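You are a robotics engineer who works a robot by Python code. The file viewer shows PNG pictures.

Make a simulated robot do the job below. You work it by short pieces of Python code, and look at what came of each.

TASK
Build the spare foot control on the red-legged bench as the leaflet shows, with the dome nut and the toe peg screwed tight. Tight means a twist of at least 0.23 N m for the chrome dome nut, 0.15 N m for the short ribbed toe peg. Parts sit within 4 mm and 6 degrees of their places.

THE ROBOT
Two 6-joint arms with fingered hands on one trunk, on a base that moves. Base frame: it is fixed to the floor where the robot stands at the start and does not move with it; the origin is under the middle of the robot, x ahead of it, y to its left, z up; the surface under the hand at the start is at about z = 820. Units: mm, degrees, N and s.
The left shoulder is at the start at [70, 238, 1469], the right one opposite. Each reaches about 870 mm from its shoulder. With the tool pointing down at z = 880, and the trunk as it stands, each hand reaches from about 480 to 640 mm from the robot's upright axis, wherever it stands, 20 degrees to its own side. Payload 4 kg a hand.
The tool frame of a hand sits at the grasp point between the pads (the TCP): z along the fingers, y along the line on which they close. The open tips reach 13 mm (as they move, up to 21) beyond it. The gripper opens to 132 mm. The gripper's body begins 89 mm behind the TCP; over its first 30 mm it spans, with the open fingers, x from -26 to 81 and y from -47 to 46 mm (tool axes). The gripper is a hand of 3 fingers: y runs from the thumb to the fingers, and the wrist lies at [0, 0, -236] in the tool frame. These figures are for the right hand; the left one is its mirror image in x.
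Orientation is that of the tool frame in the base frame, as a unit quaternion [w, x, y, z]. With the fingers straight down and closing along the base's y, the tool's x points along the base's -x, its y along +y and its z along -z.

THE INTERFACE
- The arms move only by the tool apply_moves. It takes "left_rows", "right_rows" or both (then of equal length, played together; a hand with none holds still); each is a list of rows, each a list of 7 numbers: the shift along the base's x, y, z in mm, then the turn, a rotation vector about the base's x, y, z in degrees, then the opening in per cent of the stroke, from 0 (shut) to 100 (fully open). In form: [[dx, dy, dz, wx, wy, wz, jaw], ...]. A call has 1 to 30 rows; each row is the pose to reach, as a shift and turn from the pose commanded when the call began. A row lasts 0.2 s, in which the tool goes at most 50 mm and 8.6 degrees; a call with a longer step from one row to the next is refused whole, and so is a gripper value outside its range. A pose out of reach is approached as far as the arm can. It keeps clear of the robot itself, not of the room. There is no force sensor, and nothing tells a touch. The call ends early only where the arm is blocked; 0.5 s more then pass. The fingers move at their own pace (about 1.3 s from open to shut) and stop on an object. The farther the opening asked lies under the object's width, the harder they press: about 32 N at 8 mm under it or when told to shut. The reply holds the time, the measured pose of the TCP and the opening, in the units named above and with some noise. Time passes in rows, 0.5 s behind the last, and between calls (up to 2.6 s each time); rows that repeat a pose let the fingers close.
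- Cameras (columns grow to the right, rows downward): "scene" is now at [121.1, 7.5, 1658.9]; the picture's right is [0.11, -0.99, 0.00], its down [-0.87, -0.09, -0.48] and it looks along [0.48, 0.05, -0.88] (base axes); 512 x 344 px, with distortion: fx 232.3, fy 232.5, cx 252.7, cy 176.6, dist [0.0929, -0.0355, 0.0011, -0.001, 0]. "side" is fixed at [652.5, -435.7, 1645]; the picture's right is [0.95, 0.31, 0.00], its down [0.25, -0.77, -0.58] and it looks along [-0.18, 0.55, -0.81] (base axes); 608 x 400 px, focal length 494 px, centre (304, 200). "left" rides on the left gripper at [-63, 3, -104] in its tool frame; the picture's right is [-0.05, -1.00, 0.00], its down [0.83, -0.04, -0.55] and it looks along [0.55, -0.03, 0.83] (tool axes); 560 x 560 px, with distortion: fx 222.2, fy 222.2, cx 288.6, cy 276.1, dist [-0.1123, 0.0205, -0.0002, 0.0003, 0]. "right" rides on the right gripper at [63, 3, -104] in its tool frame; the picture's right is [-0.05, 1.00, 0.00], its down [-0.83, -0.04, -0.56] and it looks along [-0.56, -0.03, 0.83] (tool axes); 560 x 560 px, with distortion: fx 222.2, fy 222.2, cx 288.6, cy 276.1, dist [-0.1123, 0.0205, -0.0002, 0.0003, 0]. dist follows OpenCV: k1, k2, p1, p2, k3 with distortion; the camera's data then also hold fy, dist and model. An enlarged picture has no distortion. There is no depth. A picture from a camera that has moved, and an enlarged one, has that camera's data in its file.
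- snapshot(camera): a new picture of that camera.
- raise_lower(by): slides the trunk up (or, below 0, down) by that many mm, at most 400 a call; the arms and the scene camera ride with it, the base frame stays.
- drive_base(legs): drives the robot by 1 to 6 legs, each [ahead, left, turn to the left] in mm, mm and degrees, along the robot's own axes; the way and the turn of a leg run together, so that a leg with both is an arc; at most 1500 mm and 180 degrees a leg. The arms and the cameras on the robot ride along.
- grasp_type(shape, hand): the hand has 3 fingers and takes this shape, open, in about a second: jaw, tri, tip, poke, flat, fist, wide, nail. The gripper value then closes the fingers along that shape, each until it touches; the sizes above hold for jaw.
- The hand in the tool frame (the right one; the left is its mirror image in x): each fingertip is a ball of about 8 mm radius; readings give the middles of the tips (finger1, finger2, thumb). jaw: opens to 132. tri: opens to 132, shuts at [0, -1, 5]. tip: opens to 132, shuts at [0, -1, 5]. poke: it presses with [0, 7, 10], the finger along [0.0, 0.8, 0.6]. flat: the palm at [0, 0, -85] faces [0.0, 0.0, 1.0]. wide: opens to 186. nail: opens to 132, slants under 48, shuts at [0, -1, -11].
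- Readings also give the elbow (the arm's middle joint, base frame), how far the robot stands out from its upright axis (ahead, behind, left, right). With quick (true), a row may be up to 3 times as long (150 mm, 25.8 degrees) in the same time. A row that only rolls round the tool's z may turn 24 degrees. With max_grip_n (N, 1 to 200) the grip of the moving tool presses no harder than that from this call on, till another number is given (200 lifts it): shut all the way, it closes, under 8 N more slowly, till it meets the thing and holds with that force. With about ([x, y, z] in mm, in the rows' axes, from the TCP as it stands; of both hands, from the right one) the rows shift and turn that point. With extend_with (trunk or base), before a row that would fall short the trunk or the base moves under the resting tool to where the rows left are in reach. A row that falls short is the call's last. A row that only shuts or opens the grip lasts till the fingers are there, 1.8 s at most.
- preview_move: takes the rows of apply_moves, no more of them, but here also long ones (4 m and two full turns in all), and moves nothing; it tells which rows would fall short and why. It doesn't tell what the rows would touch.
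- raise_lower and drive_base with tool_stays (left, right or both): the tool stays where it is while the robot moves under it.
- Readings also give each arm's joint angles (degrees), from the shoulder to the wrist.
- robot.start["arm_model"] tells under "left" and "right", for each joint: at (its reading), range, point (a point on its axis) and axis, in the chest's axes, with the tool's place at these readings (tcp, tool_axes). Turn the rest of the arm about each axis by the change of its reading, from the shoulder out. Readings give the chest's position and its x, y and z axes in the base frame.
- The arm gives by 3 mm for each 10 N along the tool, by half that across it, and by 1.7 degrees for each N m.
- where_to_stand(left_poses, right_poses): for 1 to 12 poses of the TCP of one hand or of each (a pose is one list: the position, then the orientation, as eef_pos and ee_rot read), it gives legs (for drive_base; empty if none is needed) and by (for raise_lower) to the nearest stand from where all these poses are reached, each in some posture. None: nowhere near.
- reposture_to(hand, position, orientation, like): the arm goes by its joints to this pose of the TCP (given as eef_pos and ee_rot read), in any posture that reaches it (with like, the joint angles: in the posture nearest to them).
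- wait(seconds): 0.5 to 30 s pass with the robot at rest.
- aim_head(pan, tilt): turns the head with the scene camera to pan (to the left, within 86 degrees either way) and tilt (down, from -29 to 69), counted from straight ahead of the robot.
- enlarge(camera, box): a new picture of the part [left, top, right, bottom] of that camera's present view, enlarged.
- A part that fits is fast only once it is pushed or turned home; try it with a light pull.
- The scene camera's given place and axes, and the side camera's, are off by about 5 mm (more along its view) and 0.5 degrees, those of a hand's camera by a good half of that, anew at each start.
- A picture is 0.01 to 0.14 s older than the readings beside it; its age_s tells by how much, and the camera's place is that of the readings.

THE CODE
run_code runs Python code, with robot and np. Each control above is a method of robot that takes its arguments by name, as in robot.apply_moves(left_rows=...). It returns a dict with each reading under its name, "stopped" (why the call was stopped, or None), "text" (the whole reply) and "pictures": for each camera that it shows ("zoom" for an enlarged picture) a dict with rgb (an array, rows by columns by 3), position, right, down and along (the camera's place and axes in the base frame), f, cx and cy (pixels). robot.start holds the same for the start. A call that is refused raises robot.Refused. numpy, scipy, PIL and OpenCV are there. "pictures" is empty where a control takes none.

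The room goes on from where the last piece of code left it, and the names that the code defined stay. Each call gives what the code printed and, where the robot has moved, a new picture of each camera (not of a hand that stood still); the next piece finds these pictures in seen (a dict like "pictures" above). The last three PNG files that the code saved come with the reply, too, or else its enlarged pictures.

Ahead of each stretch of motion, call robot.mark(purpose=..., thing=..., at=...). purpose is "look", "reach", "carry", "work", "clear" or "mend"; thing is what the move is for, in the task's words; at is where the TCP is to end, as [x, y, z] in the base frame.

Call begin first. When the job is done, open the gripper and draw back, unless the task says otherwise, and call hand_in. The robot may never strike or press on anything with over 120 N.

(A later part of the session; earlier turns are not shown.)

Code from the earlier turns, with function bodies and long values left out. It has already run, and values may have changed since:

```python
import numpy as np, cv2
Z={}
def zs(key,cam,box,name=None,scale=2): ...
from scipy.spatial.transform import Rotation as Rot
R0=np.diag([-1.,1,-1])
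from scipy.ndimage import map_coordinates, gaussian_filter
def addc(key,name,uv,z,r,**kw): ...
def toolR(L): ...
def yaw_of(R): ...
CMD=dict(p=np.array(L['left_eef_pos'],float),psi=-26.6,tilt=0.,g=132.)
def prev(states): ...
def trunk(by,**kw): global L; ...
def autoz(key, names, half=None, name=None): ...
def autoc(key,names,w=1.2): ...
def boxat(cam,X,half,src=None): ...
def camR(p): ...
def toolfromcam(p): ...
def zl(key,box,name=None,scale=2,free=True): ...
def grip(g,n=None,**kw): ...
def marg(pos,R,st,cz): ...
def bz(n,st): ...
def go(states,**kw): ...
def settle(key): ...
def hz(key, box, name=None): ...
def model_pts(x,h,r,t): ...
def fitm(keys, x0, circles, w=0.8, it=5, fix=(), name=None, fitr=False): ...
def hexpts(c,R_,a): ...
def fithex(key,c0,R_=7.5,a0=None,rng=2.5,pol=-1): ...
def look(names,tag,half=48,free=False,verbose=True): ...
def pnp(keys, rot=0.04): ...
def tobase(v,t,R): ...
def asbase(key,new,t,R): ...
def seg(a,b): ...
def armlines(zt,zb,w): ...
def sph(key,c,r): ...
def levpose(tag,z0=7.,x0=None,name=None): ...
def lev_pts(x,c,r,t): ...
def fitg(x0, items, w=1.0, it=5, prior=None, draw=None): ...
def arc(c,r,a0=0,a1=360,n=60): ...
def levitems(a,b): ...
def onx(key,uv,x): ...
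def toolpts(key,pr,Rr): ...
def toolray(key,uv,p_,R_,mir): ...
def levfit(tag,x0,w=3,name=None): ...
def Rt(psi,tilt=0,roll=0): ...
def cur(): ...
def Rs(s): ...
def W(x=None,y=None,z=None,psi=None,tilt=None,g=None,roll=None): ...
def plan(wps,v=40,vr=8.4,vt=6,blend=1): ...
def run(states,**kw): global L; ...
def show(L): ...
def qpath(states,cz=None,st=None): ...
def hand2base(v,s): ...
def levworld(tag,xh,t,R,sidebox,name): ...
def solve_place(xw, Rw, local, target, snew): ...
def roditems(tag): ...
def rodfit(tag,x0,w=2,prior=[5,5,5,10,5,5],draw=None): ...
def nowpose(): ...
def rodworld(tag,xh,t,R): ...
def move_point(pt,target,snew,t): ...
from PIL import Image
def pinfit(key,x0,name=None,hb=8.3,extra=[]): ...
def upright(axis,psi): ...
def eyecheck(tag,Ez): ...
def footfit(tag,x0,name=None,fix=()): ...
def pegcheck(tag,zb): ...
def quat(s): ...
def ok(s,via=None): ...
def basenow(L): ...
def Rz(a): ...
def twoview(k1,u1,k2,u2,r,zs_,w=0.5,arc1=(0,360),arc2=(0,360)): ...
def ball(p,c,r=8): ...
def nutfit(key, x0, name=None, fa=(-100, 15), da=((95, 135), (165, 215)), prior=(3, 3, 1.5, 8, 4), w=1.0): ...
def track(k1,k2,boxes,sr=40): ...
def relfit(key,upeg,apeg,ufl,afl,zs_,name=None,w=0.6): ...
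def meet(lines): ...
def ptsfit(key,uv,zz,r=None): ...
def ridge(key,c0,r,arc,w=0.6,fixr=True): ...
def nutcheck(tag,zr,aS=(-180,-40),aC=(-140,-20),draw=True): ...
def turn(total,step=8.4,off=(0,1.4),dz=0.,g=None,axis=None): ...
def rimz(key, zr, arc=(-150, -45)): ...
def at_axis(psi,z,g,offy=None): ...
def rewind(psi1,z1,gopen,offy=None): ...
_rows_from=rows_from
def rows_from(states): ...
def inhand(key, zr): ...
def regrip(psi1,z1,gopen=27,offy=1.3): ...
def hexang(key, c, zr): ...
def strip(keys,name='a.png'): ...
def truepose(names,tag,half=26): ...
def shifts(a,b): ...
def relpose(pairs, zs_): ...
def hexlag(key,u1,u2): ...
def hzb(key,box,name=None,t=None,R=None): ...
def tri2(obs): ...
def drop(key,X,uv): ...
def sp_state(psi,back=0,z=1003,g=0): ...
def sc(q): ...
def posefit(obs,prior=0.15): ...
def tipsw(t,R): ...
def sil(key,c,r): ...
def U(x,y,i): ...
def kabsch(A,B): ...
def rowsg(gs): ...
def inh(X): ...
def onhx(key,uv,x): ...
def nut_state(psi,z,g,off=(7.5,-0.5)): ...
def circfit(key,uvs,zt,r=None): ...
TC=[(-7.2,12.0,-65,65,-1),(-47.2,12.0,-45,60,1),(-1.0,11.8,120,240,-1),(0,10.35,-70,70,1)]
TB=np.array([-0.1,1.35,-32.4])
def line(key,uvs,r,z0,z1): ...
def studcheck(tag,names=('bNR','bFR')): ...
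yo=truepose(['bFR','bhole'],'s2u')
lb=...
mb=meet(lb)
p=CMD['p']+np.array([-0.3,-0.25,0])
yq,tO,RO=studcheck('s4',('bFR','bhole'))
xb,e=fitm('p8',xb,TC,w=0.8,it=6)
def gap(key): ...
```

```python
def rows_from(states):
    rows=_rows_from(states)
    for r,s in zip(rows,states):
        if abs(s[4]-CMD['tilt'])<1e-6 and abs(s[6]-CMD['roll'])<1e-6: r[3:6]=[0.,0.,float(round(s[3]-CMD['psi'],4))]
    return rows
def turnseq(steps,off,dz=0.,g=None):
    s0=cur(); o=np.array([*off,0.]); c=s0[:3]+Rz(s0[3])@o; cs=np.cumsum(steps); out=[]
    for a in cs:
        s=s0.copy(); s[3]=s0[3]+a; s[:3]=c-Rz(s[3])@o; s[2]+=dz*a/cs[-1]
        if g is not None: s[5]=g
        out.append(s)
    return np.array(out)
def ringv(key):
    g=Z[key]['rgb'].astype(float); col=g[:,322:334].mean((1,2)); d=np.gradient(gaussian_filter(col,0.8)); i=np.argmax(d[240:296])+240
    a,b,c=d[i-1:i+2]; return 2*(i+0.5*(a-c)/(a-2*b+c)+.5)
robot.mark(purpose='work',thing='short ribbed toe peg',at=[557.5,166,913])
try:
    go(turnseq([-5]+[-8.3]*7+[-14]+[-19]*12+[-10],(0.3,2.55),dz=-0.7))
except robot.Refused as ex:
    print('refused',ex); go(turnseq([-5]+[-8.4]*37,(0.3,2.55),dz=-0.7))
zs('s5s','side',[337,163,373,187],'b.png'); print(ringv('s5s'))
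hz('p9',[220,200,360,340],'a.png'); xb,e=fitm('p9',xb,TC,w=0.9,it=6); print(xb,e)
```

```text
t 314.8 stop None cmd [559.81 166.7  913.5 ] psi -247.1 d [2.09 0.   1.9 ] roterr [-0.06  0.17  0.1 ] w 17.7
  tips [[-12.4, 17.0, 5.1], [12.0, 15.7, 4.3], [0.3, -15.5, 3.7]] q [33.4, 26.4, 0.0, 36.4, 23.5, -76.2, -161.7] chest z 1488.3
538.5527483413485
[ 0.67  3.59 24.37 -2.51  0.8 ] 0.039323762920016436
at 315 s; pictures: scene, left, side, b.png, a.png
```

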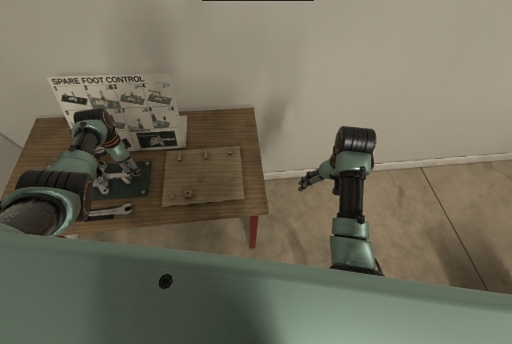

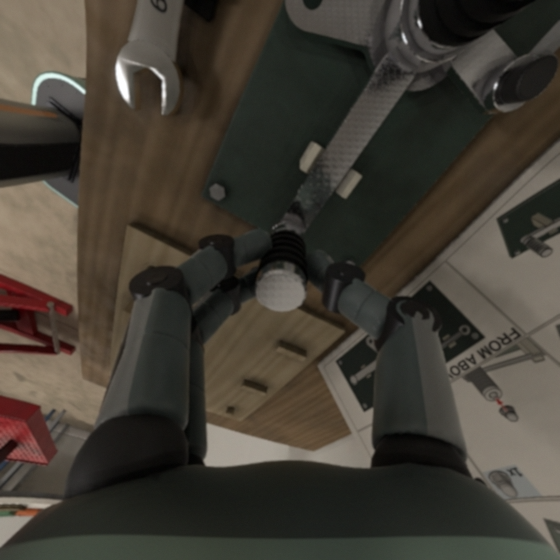

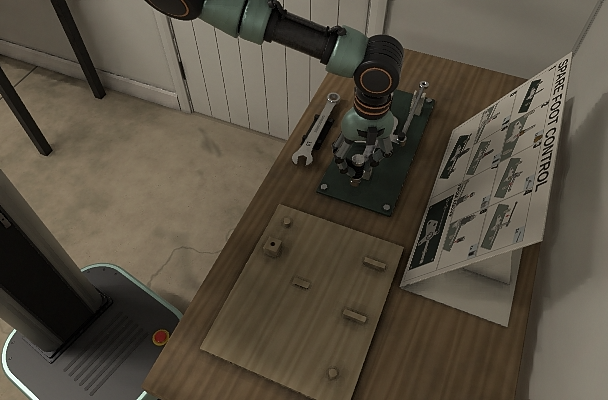

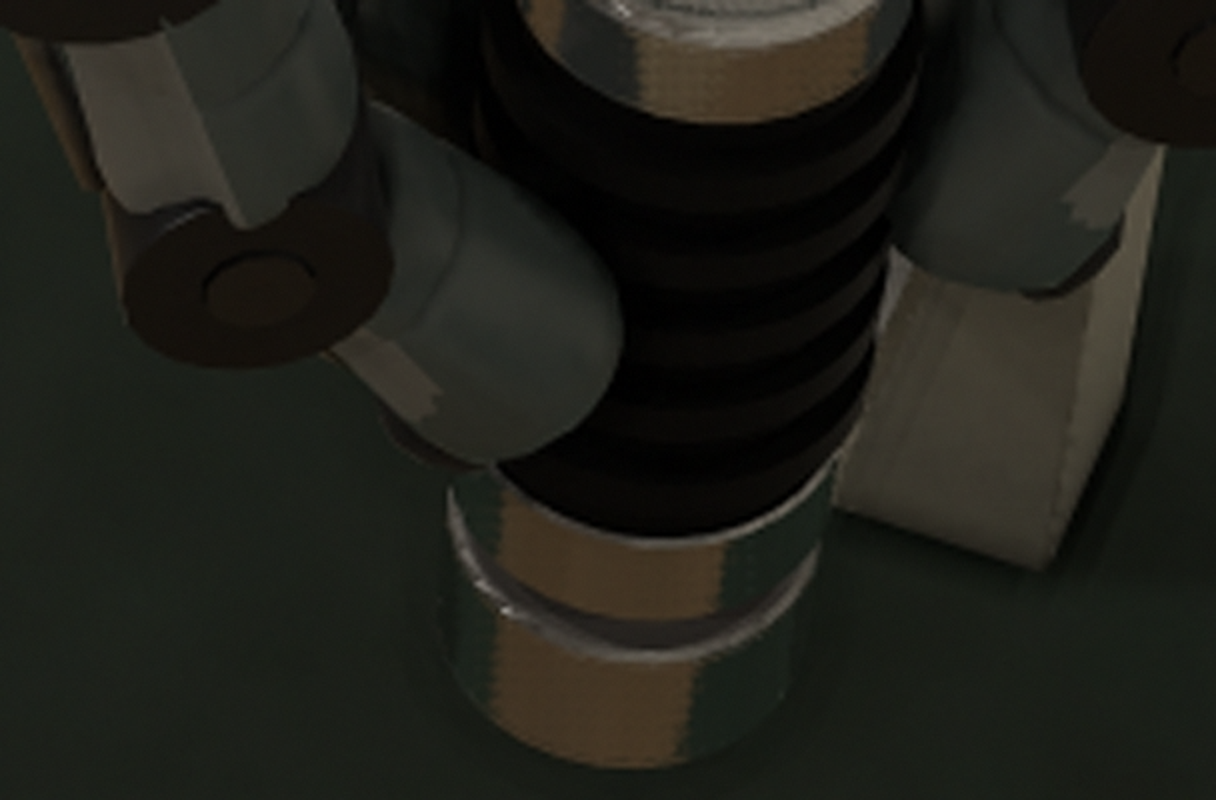

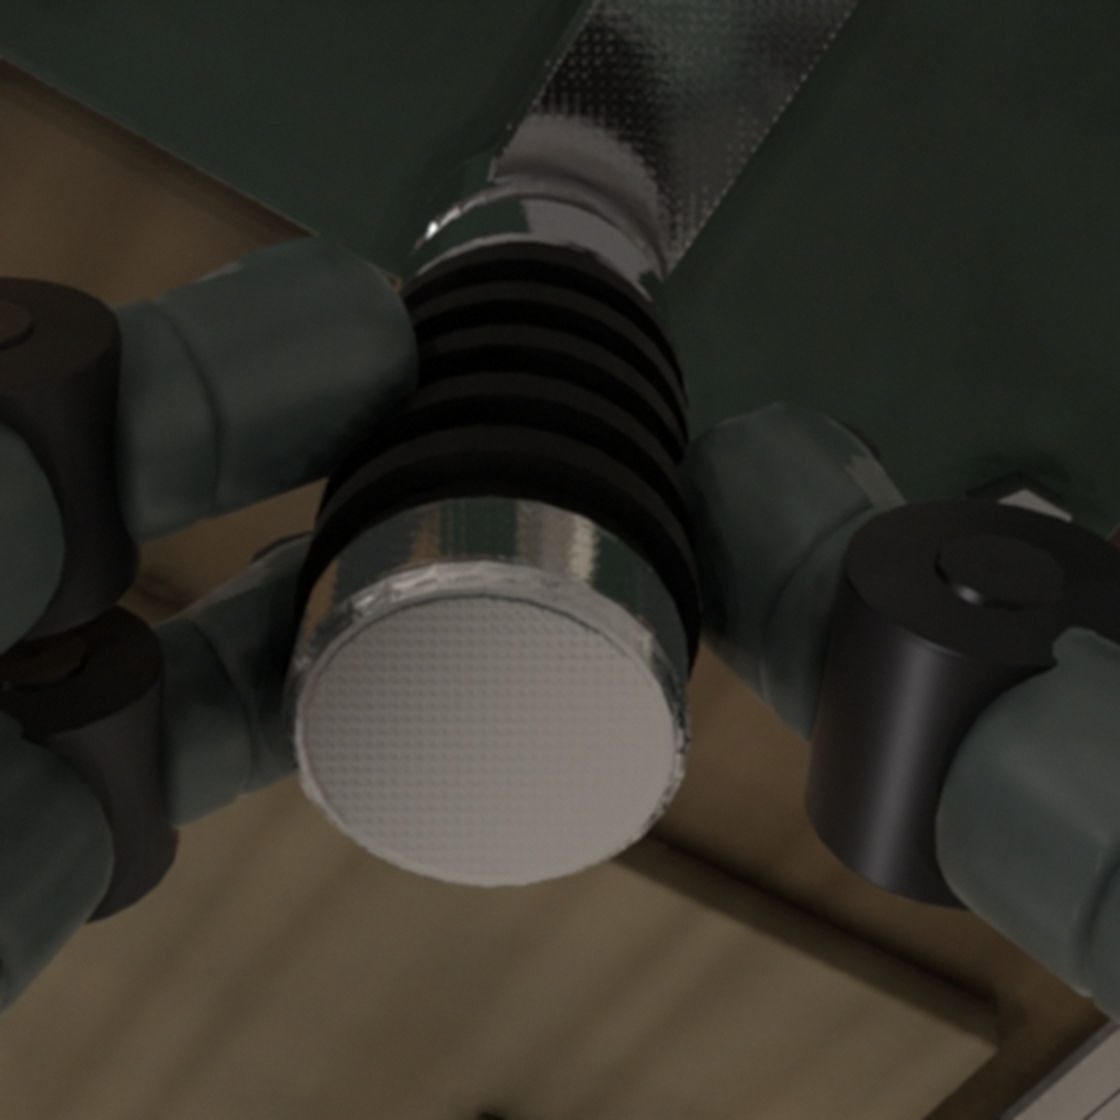

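```python
AX=np.array([557.2,166.2]); OY=1.8
def rewind2(psi1,z1,gopen=33):
    s=cur(); s[5]=gopen; e=at_axis(s[3],z1,gopen,OY); 
    out=[s,s] if abs(s[6])<1e-6 else [s,s,e]
    n=int(np.ceil((psi1-s[3])/23.5))
    run(out)
    go(np.array([at_axis(s[3]+(psi1-s[3])*i/n,z1,gopen,OY) for i in range(1,n+1)]))
rewind2(76,914.2)
zs('s6s','side',[337,163,373,187],'b.png'); print(ringv('s6s'))
hz('p10',[220,200,360,340],'a.png'); xb,e=fitm('p10',[0.3,1.8,23,0,0.8],TC,w=1.5,it=7); print(xb,e)
```

```text
t 316.7 stop None cmd [558.86 166.9  914.2 ] psi -247.1 d [1.04 0.5  0.8 ] roterr [-0.19  0.13 -0.06] w 33.0
  tips [[-12.2, 23.4, 4.9], [11.7, 24.7, 4.4], [0.2, -26.8, 3.1]] q [29.7, 26.7, 0.0, 42.3, 23.9, -76.1, -159.8] chest z 1488.8
t 319.9 stop None cmd [558.95 165.76 914.2 ] psi 76.0 d [ 0.35 -0.66 -0.1 ] roterr [-0.39  0.13  0.1 ] w 33.0
  tips [[-12.2, 23.4, 4.9], [11.7, 24.7, 4.4], [0.2, -26.8, 3.1]] q [29.2, 26.7, 0.0, 42.9, 24.2, -76.2, 163.5] chest z 1488.9
534.4971490779734
[ 0.17  0.94 25.1  -0.12  0.75] 0.058644050253405584
at 320 s; pictures: scene, left, side, b.png, a.png
```

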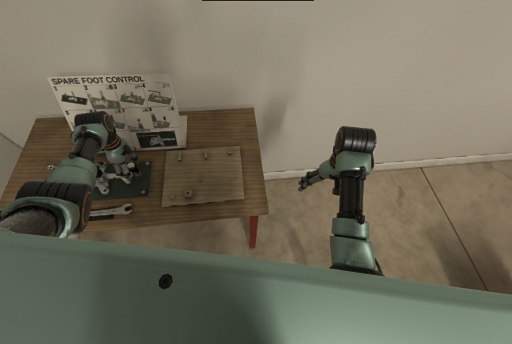

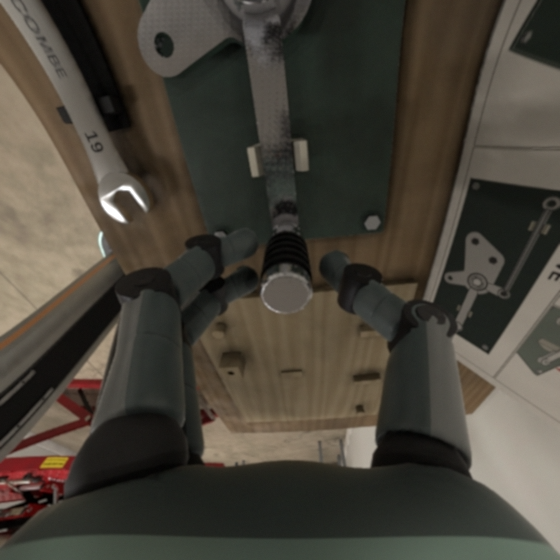

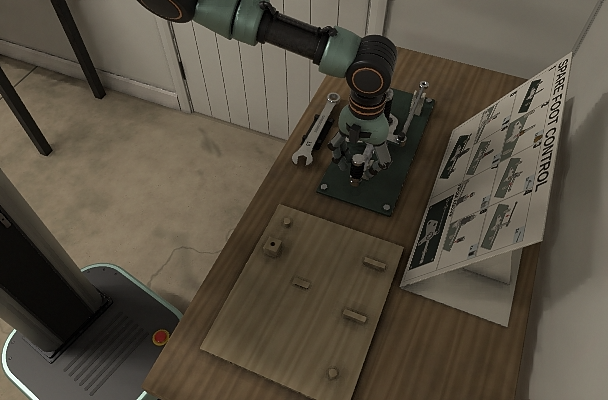

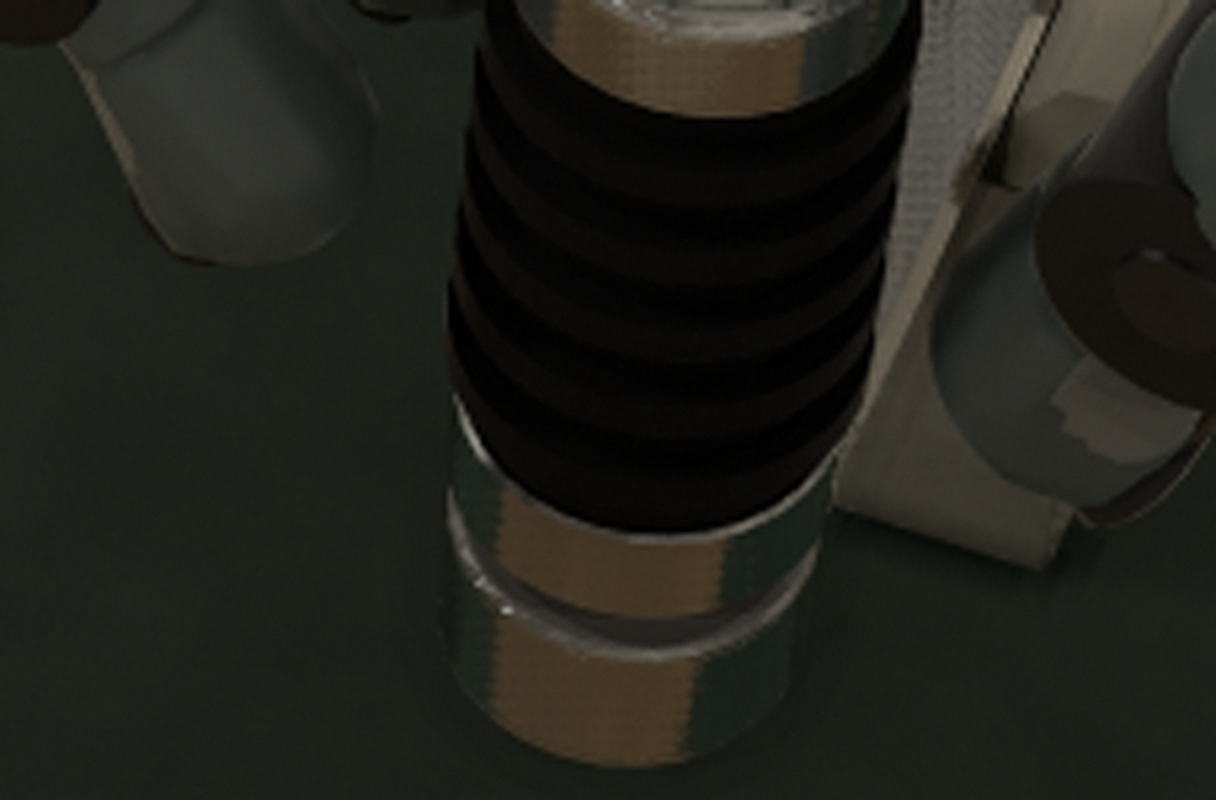

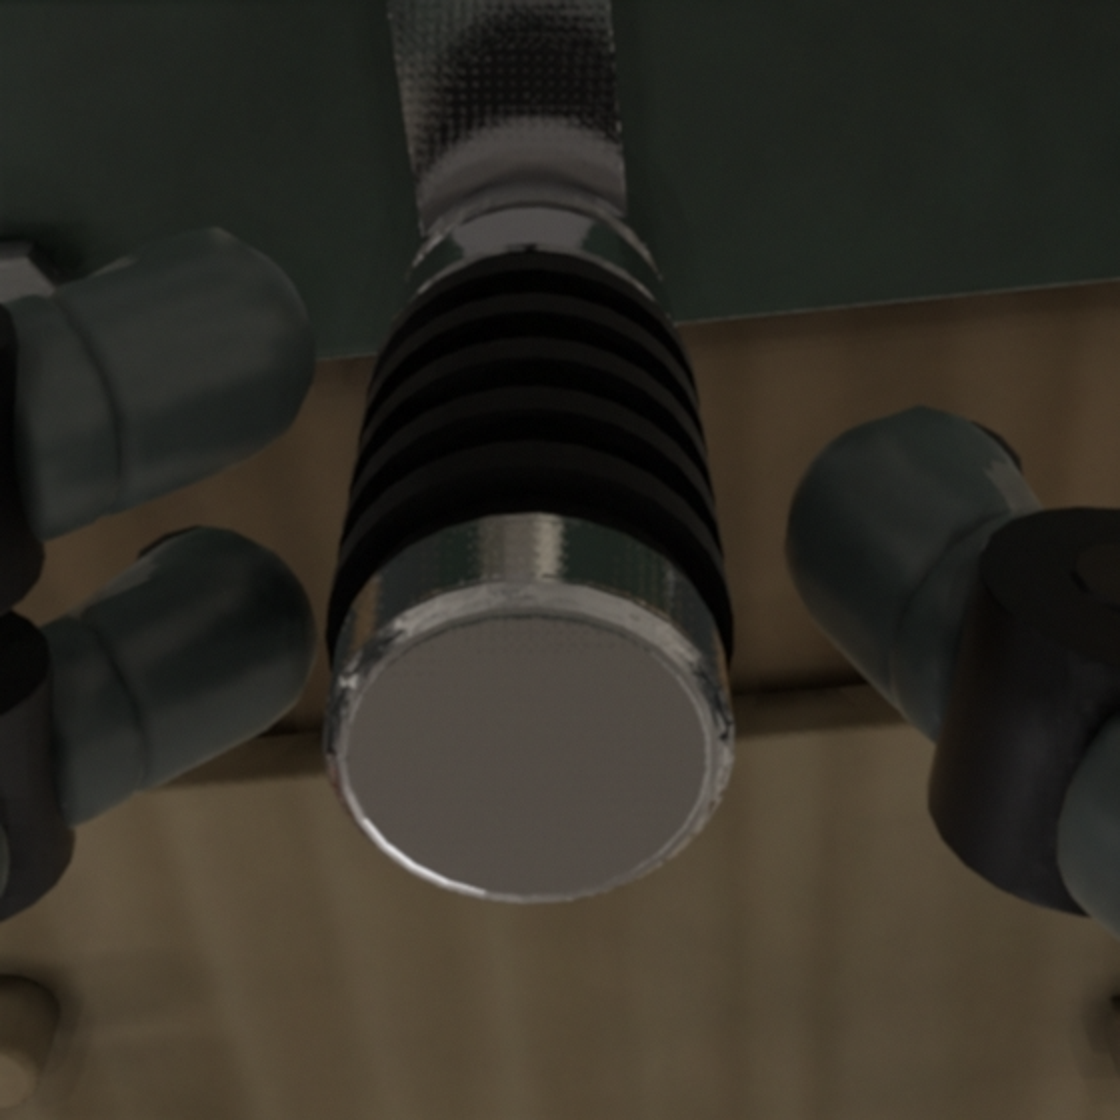

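```python
def stroke(total,g=15,dz=-1.1,step=23):
    run(rowsg([g,g]))
    n=int(np.ceil((abs(total)-22)/step)); st=[-11]+[-(abs(total)-22)/n]*n+[-11]
    go(turnseq(st,(0,OY),dz=dz))
stroke(-323)
zs('s7s','side',[337,163,373,187],'b.png'); print(ringv('s7s'))
```

```text
t 321.6 stop None cmd [558.95 165.76 914.2 ] psi 76.0 d [ 0.85 -0.76 -0.6 ] roterr [-0.39  0.13 -0.22] w 19.4
  tips [[-11.8, 16.1, 4.6], [12.0, 16.7, 3.7], [0.0, -17.5, 3.2]] q [29.3, 26.7, 0.0, 42.8, 24.2, -76.2, 163.2] chest z 1488.5
t 325.2 stop None cmd [558.86 166.9  913.1 ] psi -247.0 d [ 0.74 -0.9   1.1 ] roterr [-0.32  0.35  0.  ] w 19.5
  tips [[-11.8, 16.1, 4.6], [12.1, 16.9, 5.1], [0.0, -17.5, 3.2]] q [30.0, 26.5, 0.0, 41.6, 23.8, -75.9, -159.8] chest z 1488.5
545.4315432257077
at 325 s; pictures: scene, left, side, b.png
```

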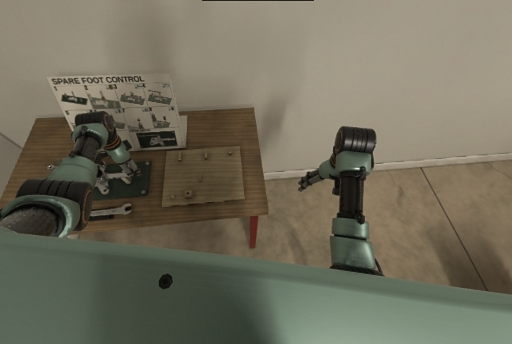

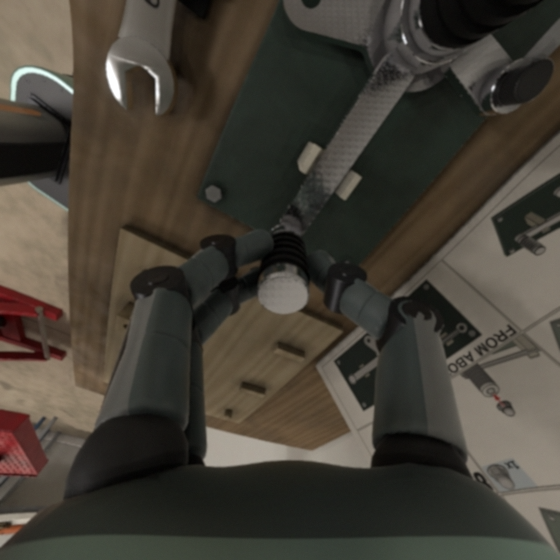

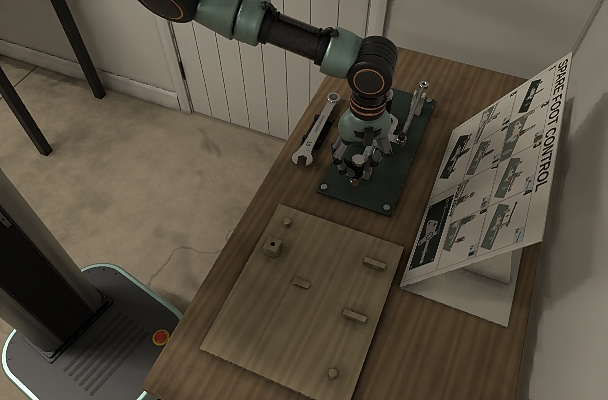

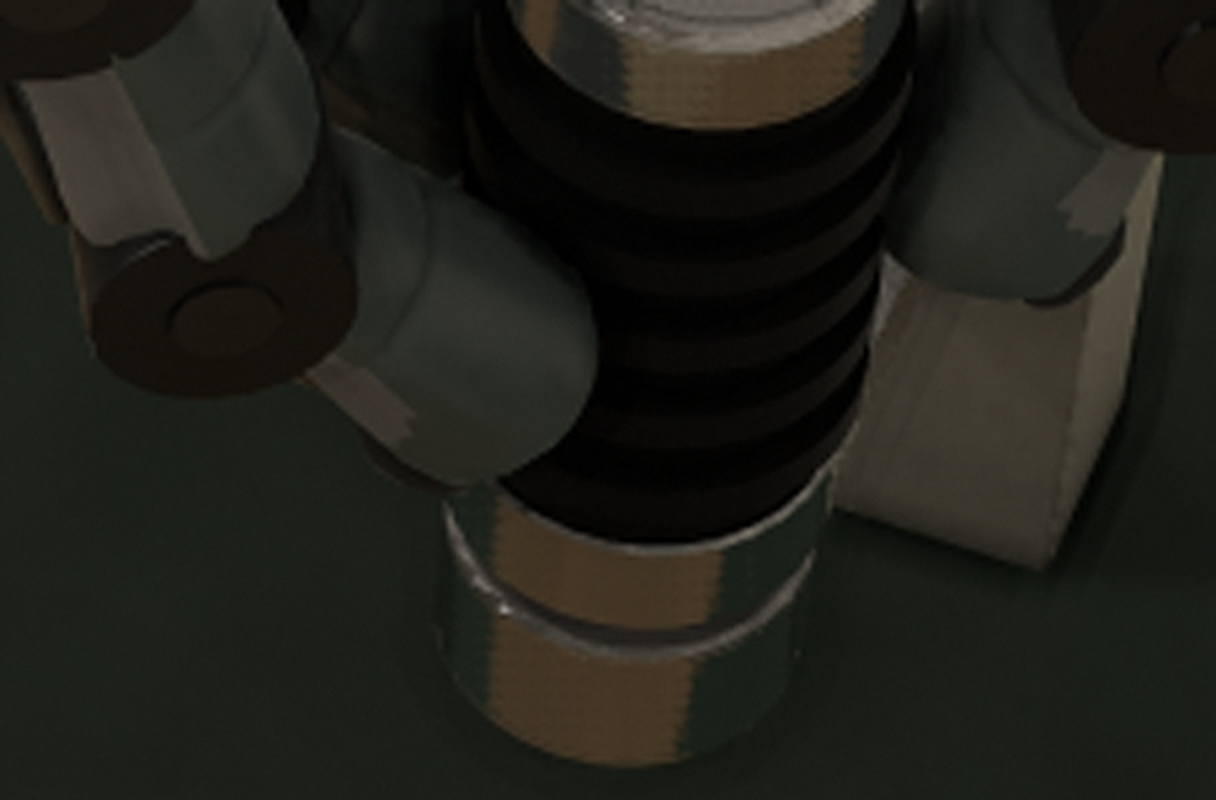

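```python
rewind2(76,913.1)
zs('s8s','side',[337,163,373,187]); print('free',ringv('s8s'))
stroke(-323)
zs('s9s','side',[337,163,373,187],'b.png'); print(ringv('s9s'))
zs('s9z','side',[347,175,365,187],'a.png')
```

```text
t 326.6 stop None cmd [558.86 166.9  913.1 ] psi -247.0 d [ 1.44 -1.6  -1.4 ] roterr [-0.22  0.29  0.26] w 32.8
  tips [[-11.2, 24.6, 5.1], [11.6, 23.8, 5.0], [0.1, -25.1, 4.5]] q [29.9, 26.5, 0.0, 41.7, 23.8, -75.9, -159.5] chest z 1489.2
t 329.9 stop None cmd [558.95 165.76 913.1 ] psi 76.0 d [ 0.15 -0.86  1.1 ] roterr [-0.55  0.15  0.1 ] w 32.9
  tips [[-11.2, 24.6, 5.1], [11.6, 23.8, 5.0], [0.1, -25.1, 4.5]] q [29.3, 26.6, 0.0, 43.0, 24.2, -76.3, 163.6] chest z 1489.2
free 545.4306449406324
t 331.1 stop None cmd [558.95 165.76 913.1 ] psi 76.0 d [ 0.25 -0.56 -0.3 ] roterr [-0.55  0.15 -0.06] w 19.8
  tips [[-11.9, 16.6, 5.0], [11.7, 17.1, 4.1], [0.1, -17.2, 3.8]] q [29.4, 26.6, 0.0, 42.8, 24.1, -76.3, 163.4] chest z 1489.8
t 334.8 stop None cmd [558.86 166.9  912.  ] psi -247.0 d [ 1.44 -1.5   0.4 ] roterr [-0.48 -0.1   0.  ] w 18.5
  tips [[-11.9, 16.6, 5.0], [11.7, 15.6, 5.3], [0.3, -16.8, 3.9]] q [29.2, 26.7, 0.0, 42.6, 24.4, -75.7, -159.9] chest z 1489.8
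555.7058972002117
at 335 s; pictures: scene, side, b.png, a.png
```

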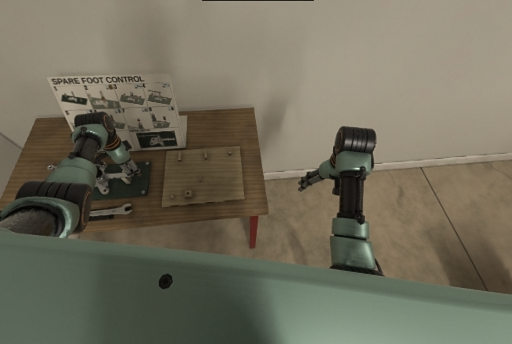

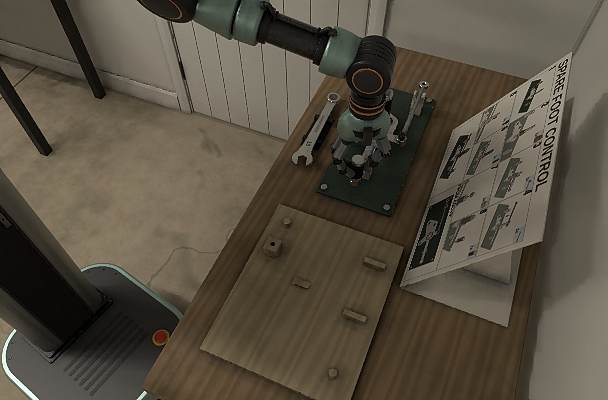

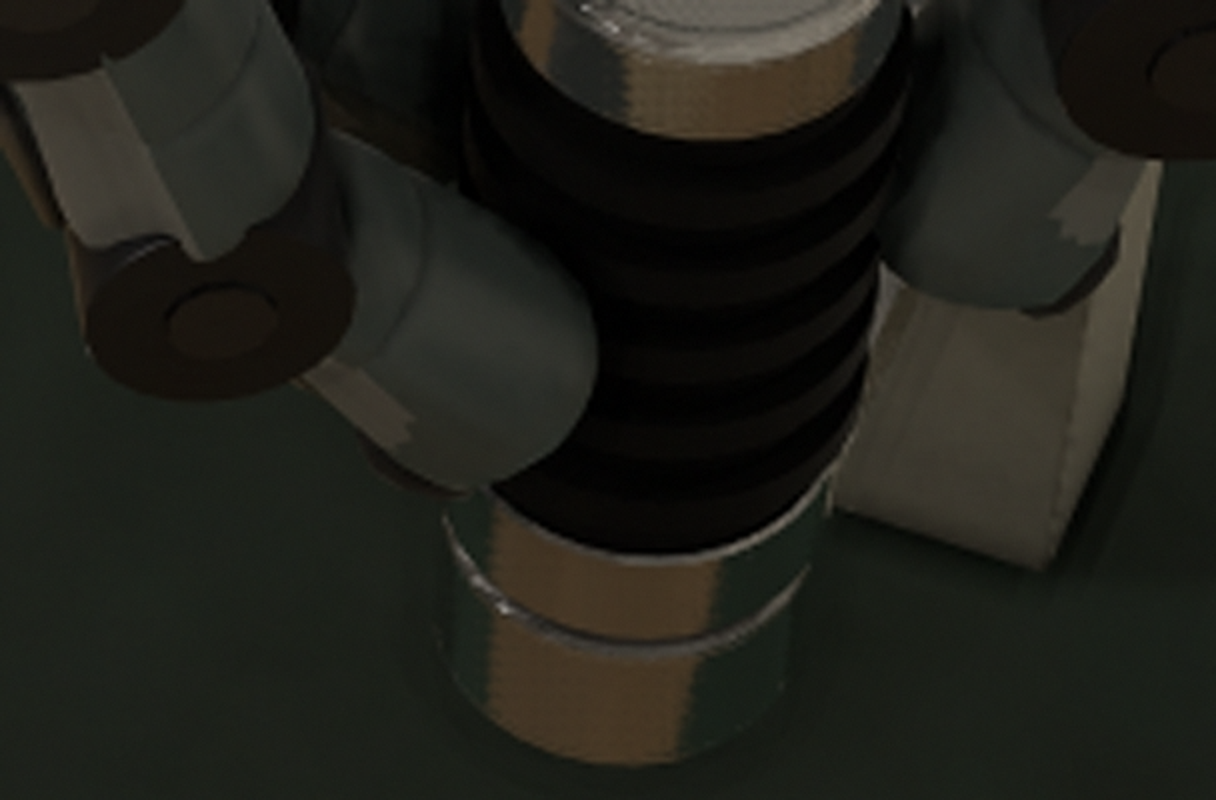

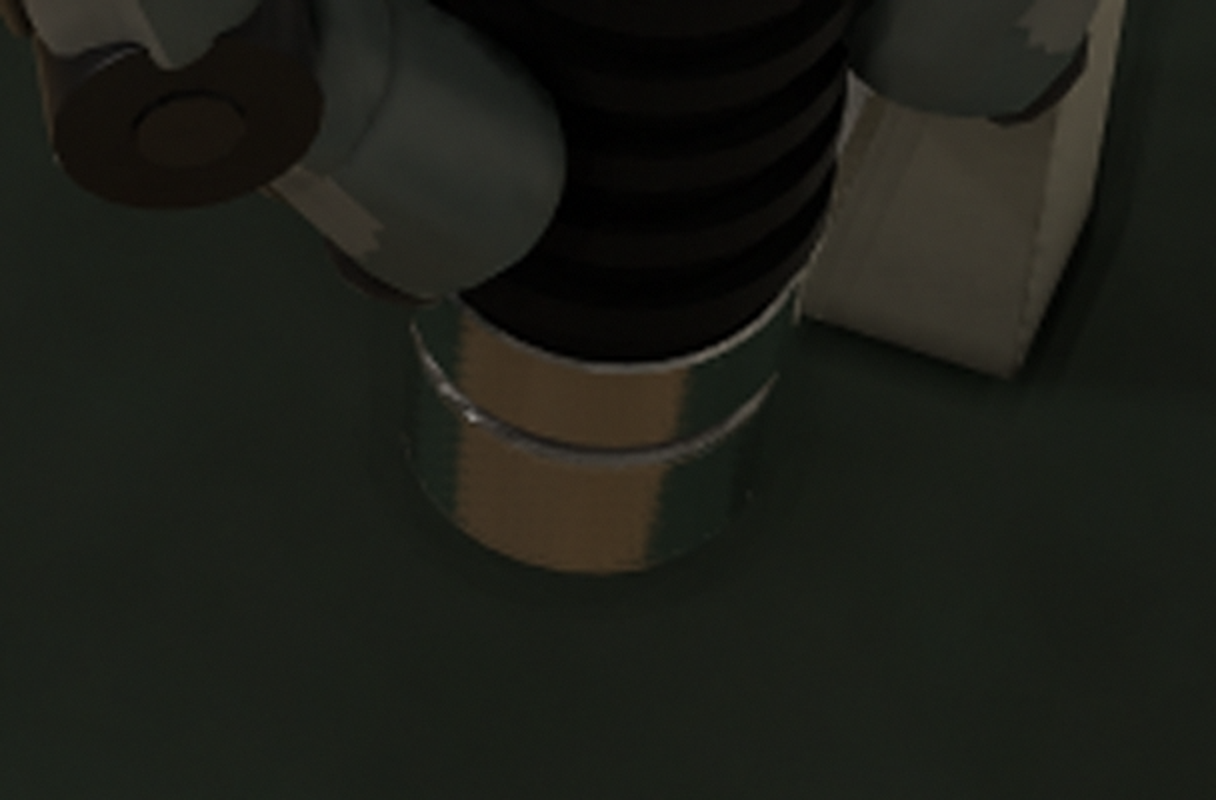

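```python
rewind2(76,912.0)
zs('s10s','side',[337,163,373,187]); print('free',ringv('s10s'))
run(rowsg([11,11]))
hz('p11',[220,200,360,340])
go(turnseq([-11]+[-22]*6+[-11],(0,OY),dz=-0.55))
zs('s11s','side',[337,163,373,187],'b.png'); print(ringv('s11s'))
hz('p12',[220,200,360,340]); Image.fromarray(np.hstack([Z['p11']['rgb'],Z['p12']['rgb']])).save('a.png')
```

```text
t 336.1 stop None cmd [558.86 166.9  912.  ] psi -247.0 d [ 0.04 -1.1  -0.2 ] roterr [-0.51  0.06  0.1 ] w 33.2
  tips [[-11.8, 23.7, 5.2], [12.2, 23.9, 5.4], [-0.1, -25.9, 4.5]] q [29.2, 26.7, 0.0, 42.5, 24.4, -75.7, -159.7] chest z 1489.1
t 339.3 stop None cmd [558.95 165.76 912.  ] psi 76.0 d [ 1.45 -0.96 -1.3 ] roterr [-0.46  0.22  0.03] w 33.7
  tips [[-11.8, 25.2, 4.8], [12.2, 23.9, 5.4], [-0.1, -25.9, 4.5]] q [29.7, 26.5, 0.0, 41.8, 24.0, -75.6, 163.3] chest z 1489.1
free 555.6411388068589
t 340.5 stop None cmd [558.95 165.76 912.  ] psi 76.0 d [ 1.85 -0.86 -1.7 ] roterr [-0.37  0.29 -0.13] w 20.4
  tips [[-11.7, 16.0, 4.7], [11.7, 16.3, 4.1], [0.2, -16.0, 2.5]] q [29.8, 26.5, 0.0, 41.7, 23.9, -75.6, 163.0] chest z 1490.0
t 342.5 stop None cmd [555.44 165.83 911.45] psi -78.0 d [ 0.96 -0.83 -0.65] roterr [0.32 0.03 0.02] w 19.8
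  tips [[-11.7, 16.0, 4.7], [11.7, 16.3, 4.1], [0.2, -16.0, 2.5]] q [27.9, 26.5, 0.0, 44.7, 23.5, -76.2, 10.4] chest z 1490.0
554.5535905764037
at 343 s; pictures: scene, left, side, b.png, a.png
```

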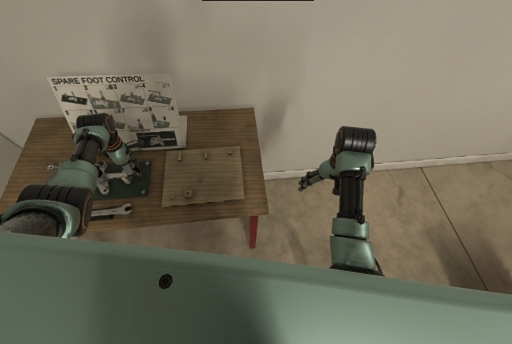

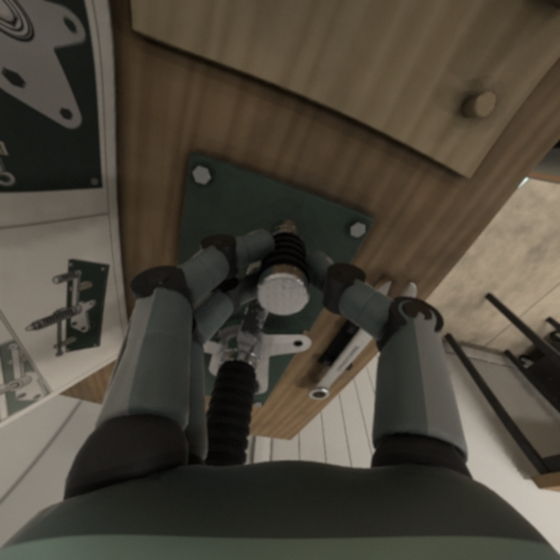

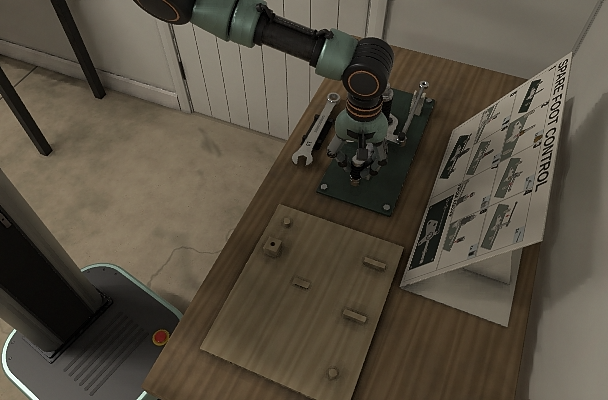

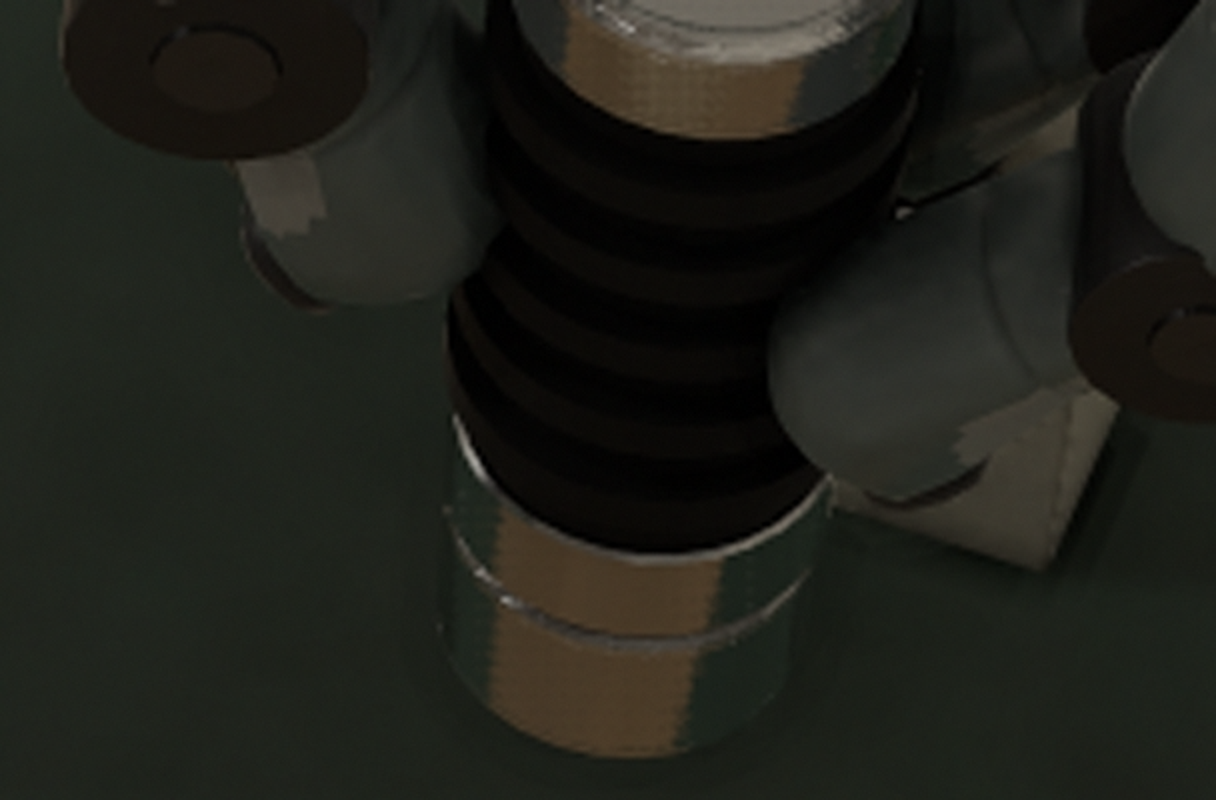

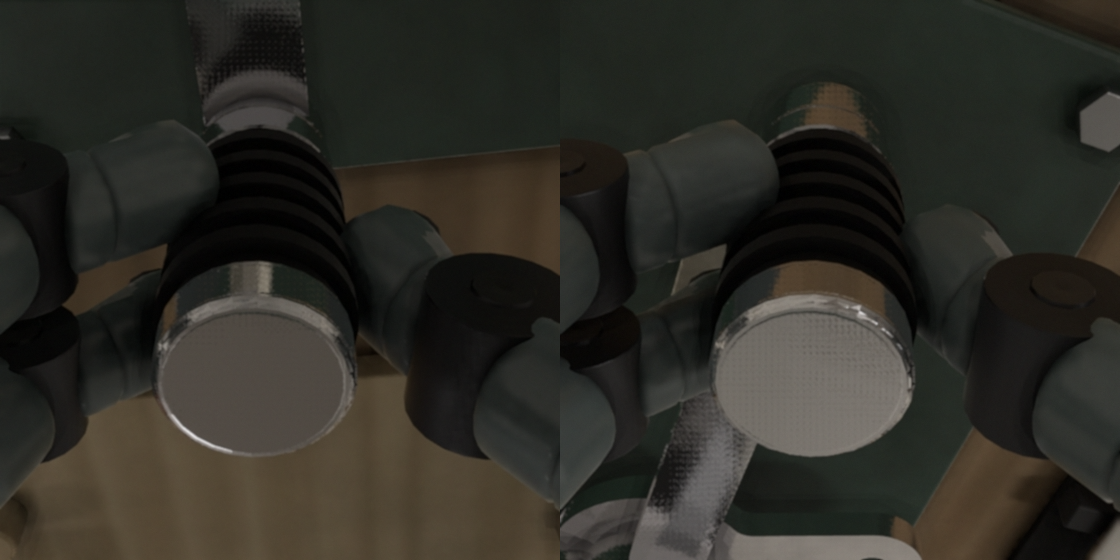

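```python
y0=truepose(['bNR','bFR'],'t30')
go(turnseq([-11]+[-17]*3+[-8],(0,OY),dz=-0.9))
zs('s12s','side',[337,163,373,187],'b.png'); print(ringv('s12s'))
y1=truepose(['bNR','bhole'],'t31')
hz('p13',[220,200,360,340]); Image.fromarray(np.hstack([Z['p12']['rgb'],Z['p13']['rgb']])).save('a.png')
```

```text
t30 shift [ 0.07  0.02 -2.52] rot [ 0.24 -0.28 -0.01] read [ 0.24 -0.28  0.18] res [-0. -0.  0.  0.]
t 343.9 stop None cmd [556.25 167.73 910.55] psi -148.0 d [ 0.45  0.07 -0.05] roterr [ 0.14 -0.08 -0.2 ] w 19.8
  tips [[-11.7, 16.0, 4.7], [11.7, 16.3, 4.1], [0.2, -16.0, 2.5]] q [28.6, 26.7, 0.0, 43.2, 24.0, -75.7, -60.5] chest z 1487.8
592.5883358487624
t31 shift [ 0.72 -0.18 -1.71] rot [-0.22  0.02 -0.14] read [-0.21  0.02  0.02] res [ 0.  0. -0. -0.]
at 344 s; pictures: scene, left, side, b.png, c.png, a.png
```

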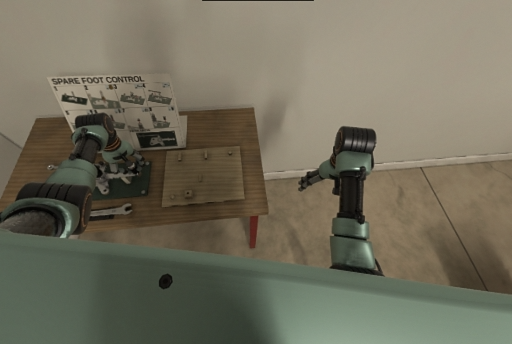

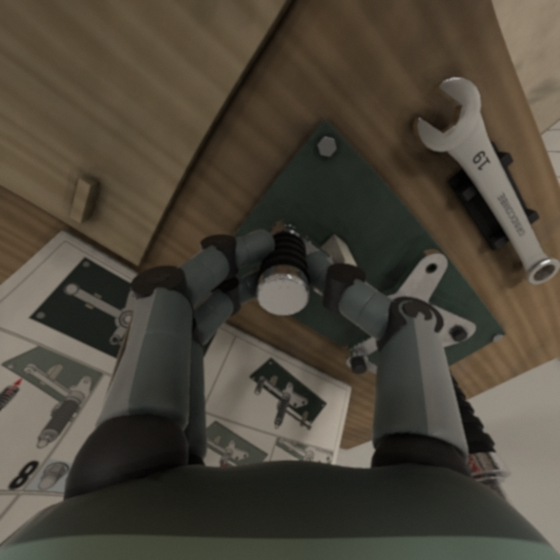

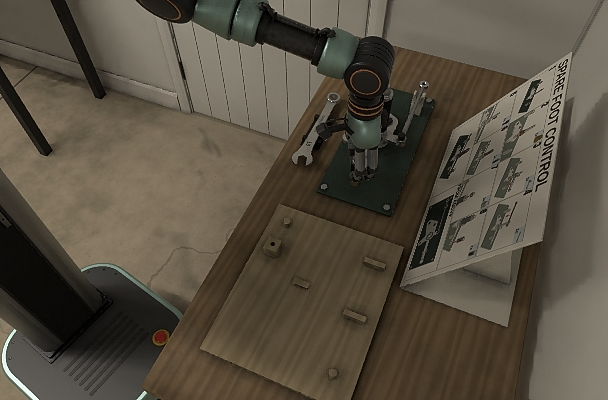

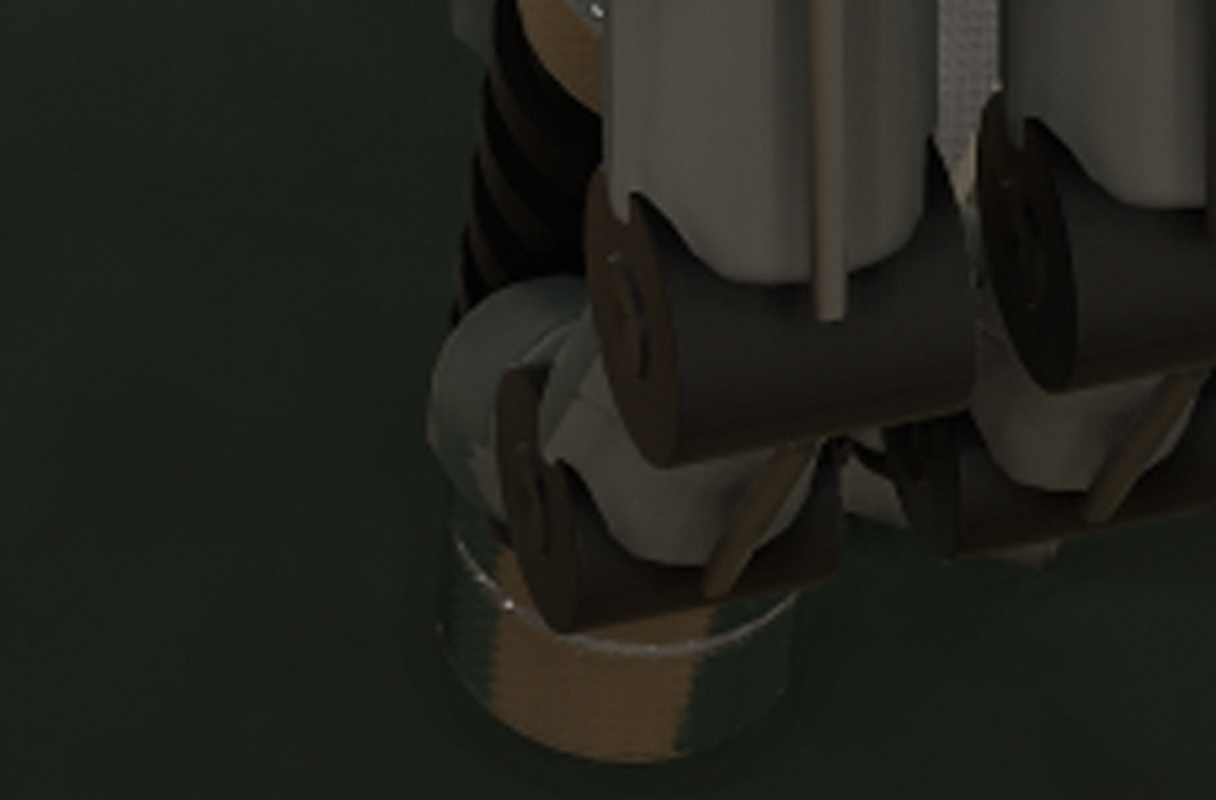

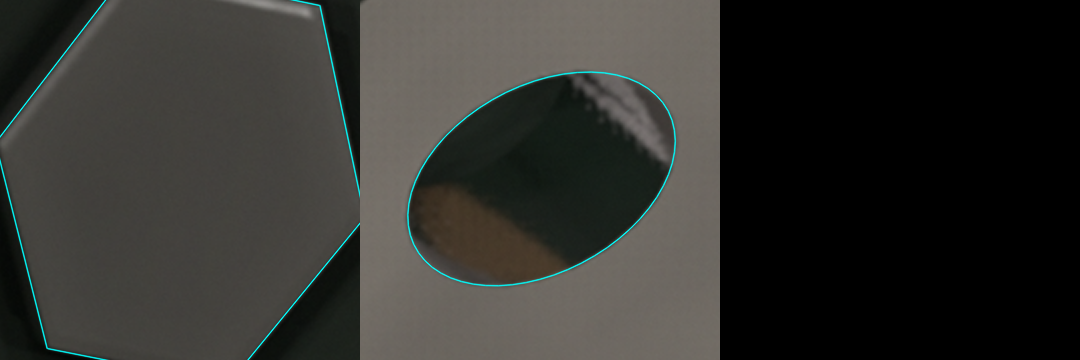

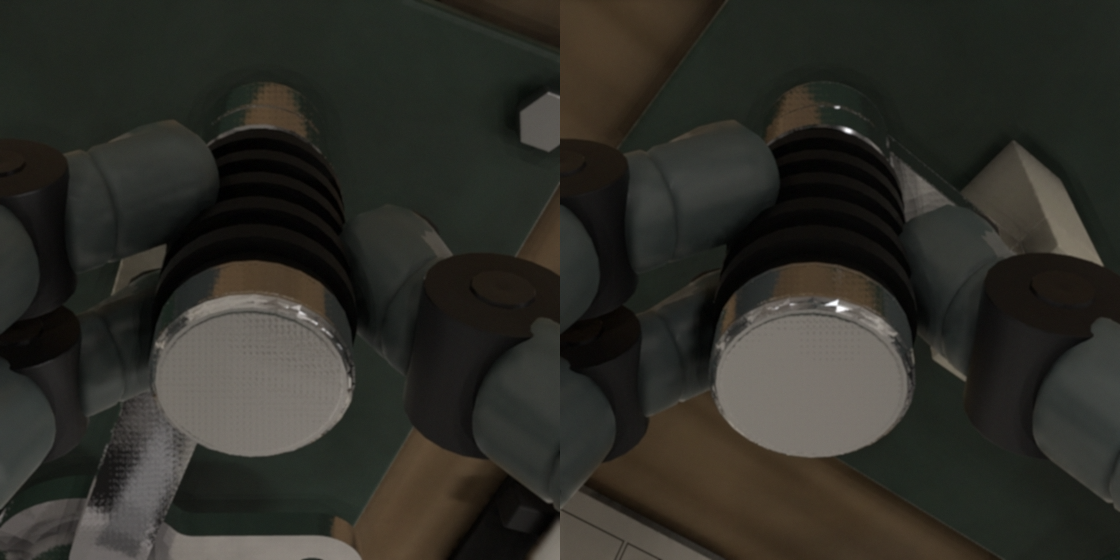

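```python
go(turnseq([-10]+[-16]*3+[-7],(0,OY),dz=-0.3))
zs('s13s','side',[337,163,373,187],'b.png')
y2=truepose(['bNR','bhole'],'t32')
hz('p14',[220,200,360,340]); Image.fromarray(np.hstack([Z['p13']['rgb'],Z['p14']['rgb']])).save('a.png')
```

```text
t 345.3 stop None cmd [558.18 167.71 910.25] psi -213.0 d [ 0.02 -0.61 -0.25] roterr [-0.74  0.34  0.01] w 19.8
  tips [[-11.7, 16.0, 4.7], [11.7, 16.3, 4.1], [0.2, -16.0, 2.5]] q [29.8, 26.7, 0.0, 41.3, 24.3, -75.4, -126.2] chest z 1487.8
t32 shift [ 0.29 -0.27 -1.89] rot [-0.67  0.41  0.12] read [-0.67  0.41  0.16] res [ 0. -0. -0.  0.]
at 345 s; pictures: scene, left, side, b.png, c.png, a.png
```

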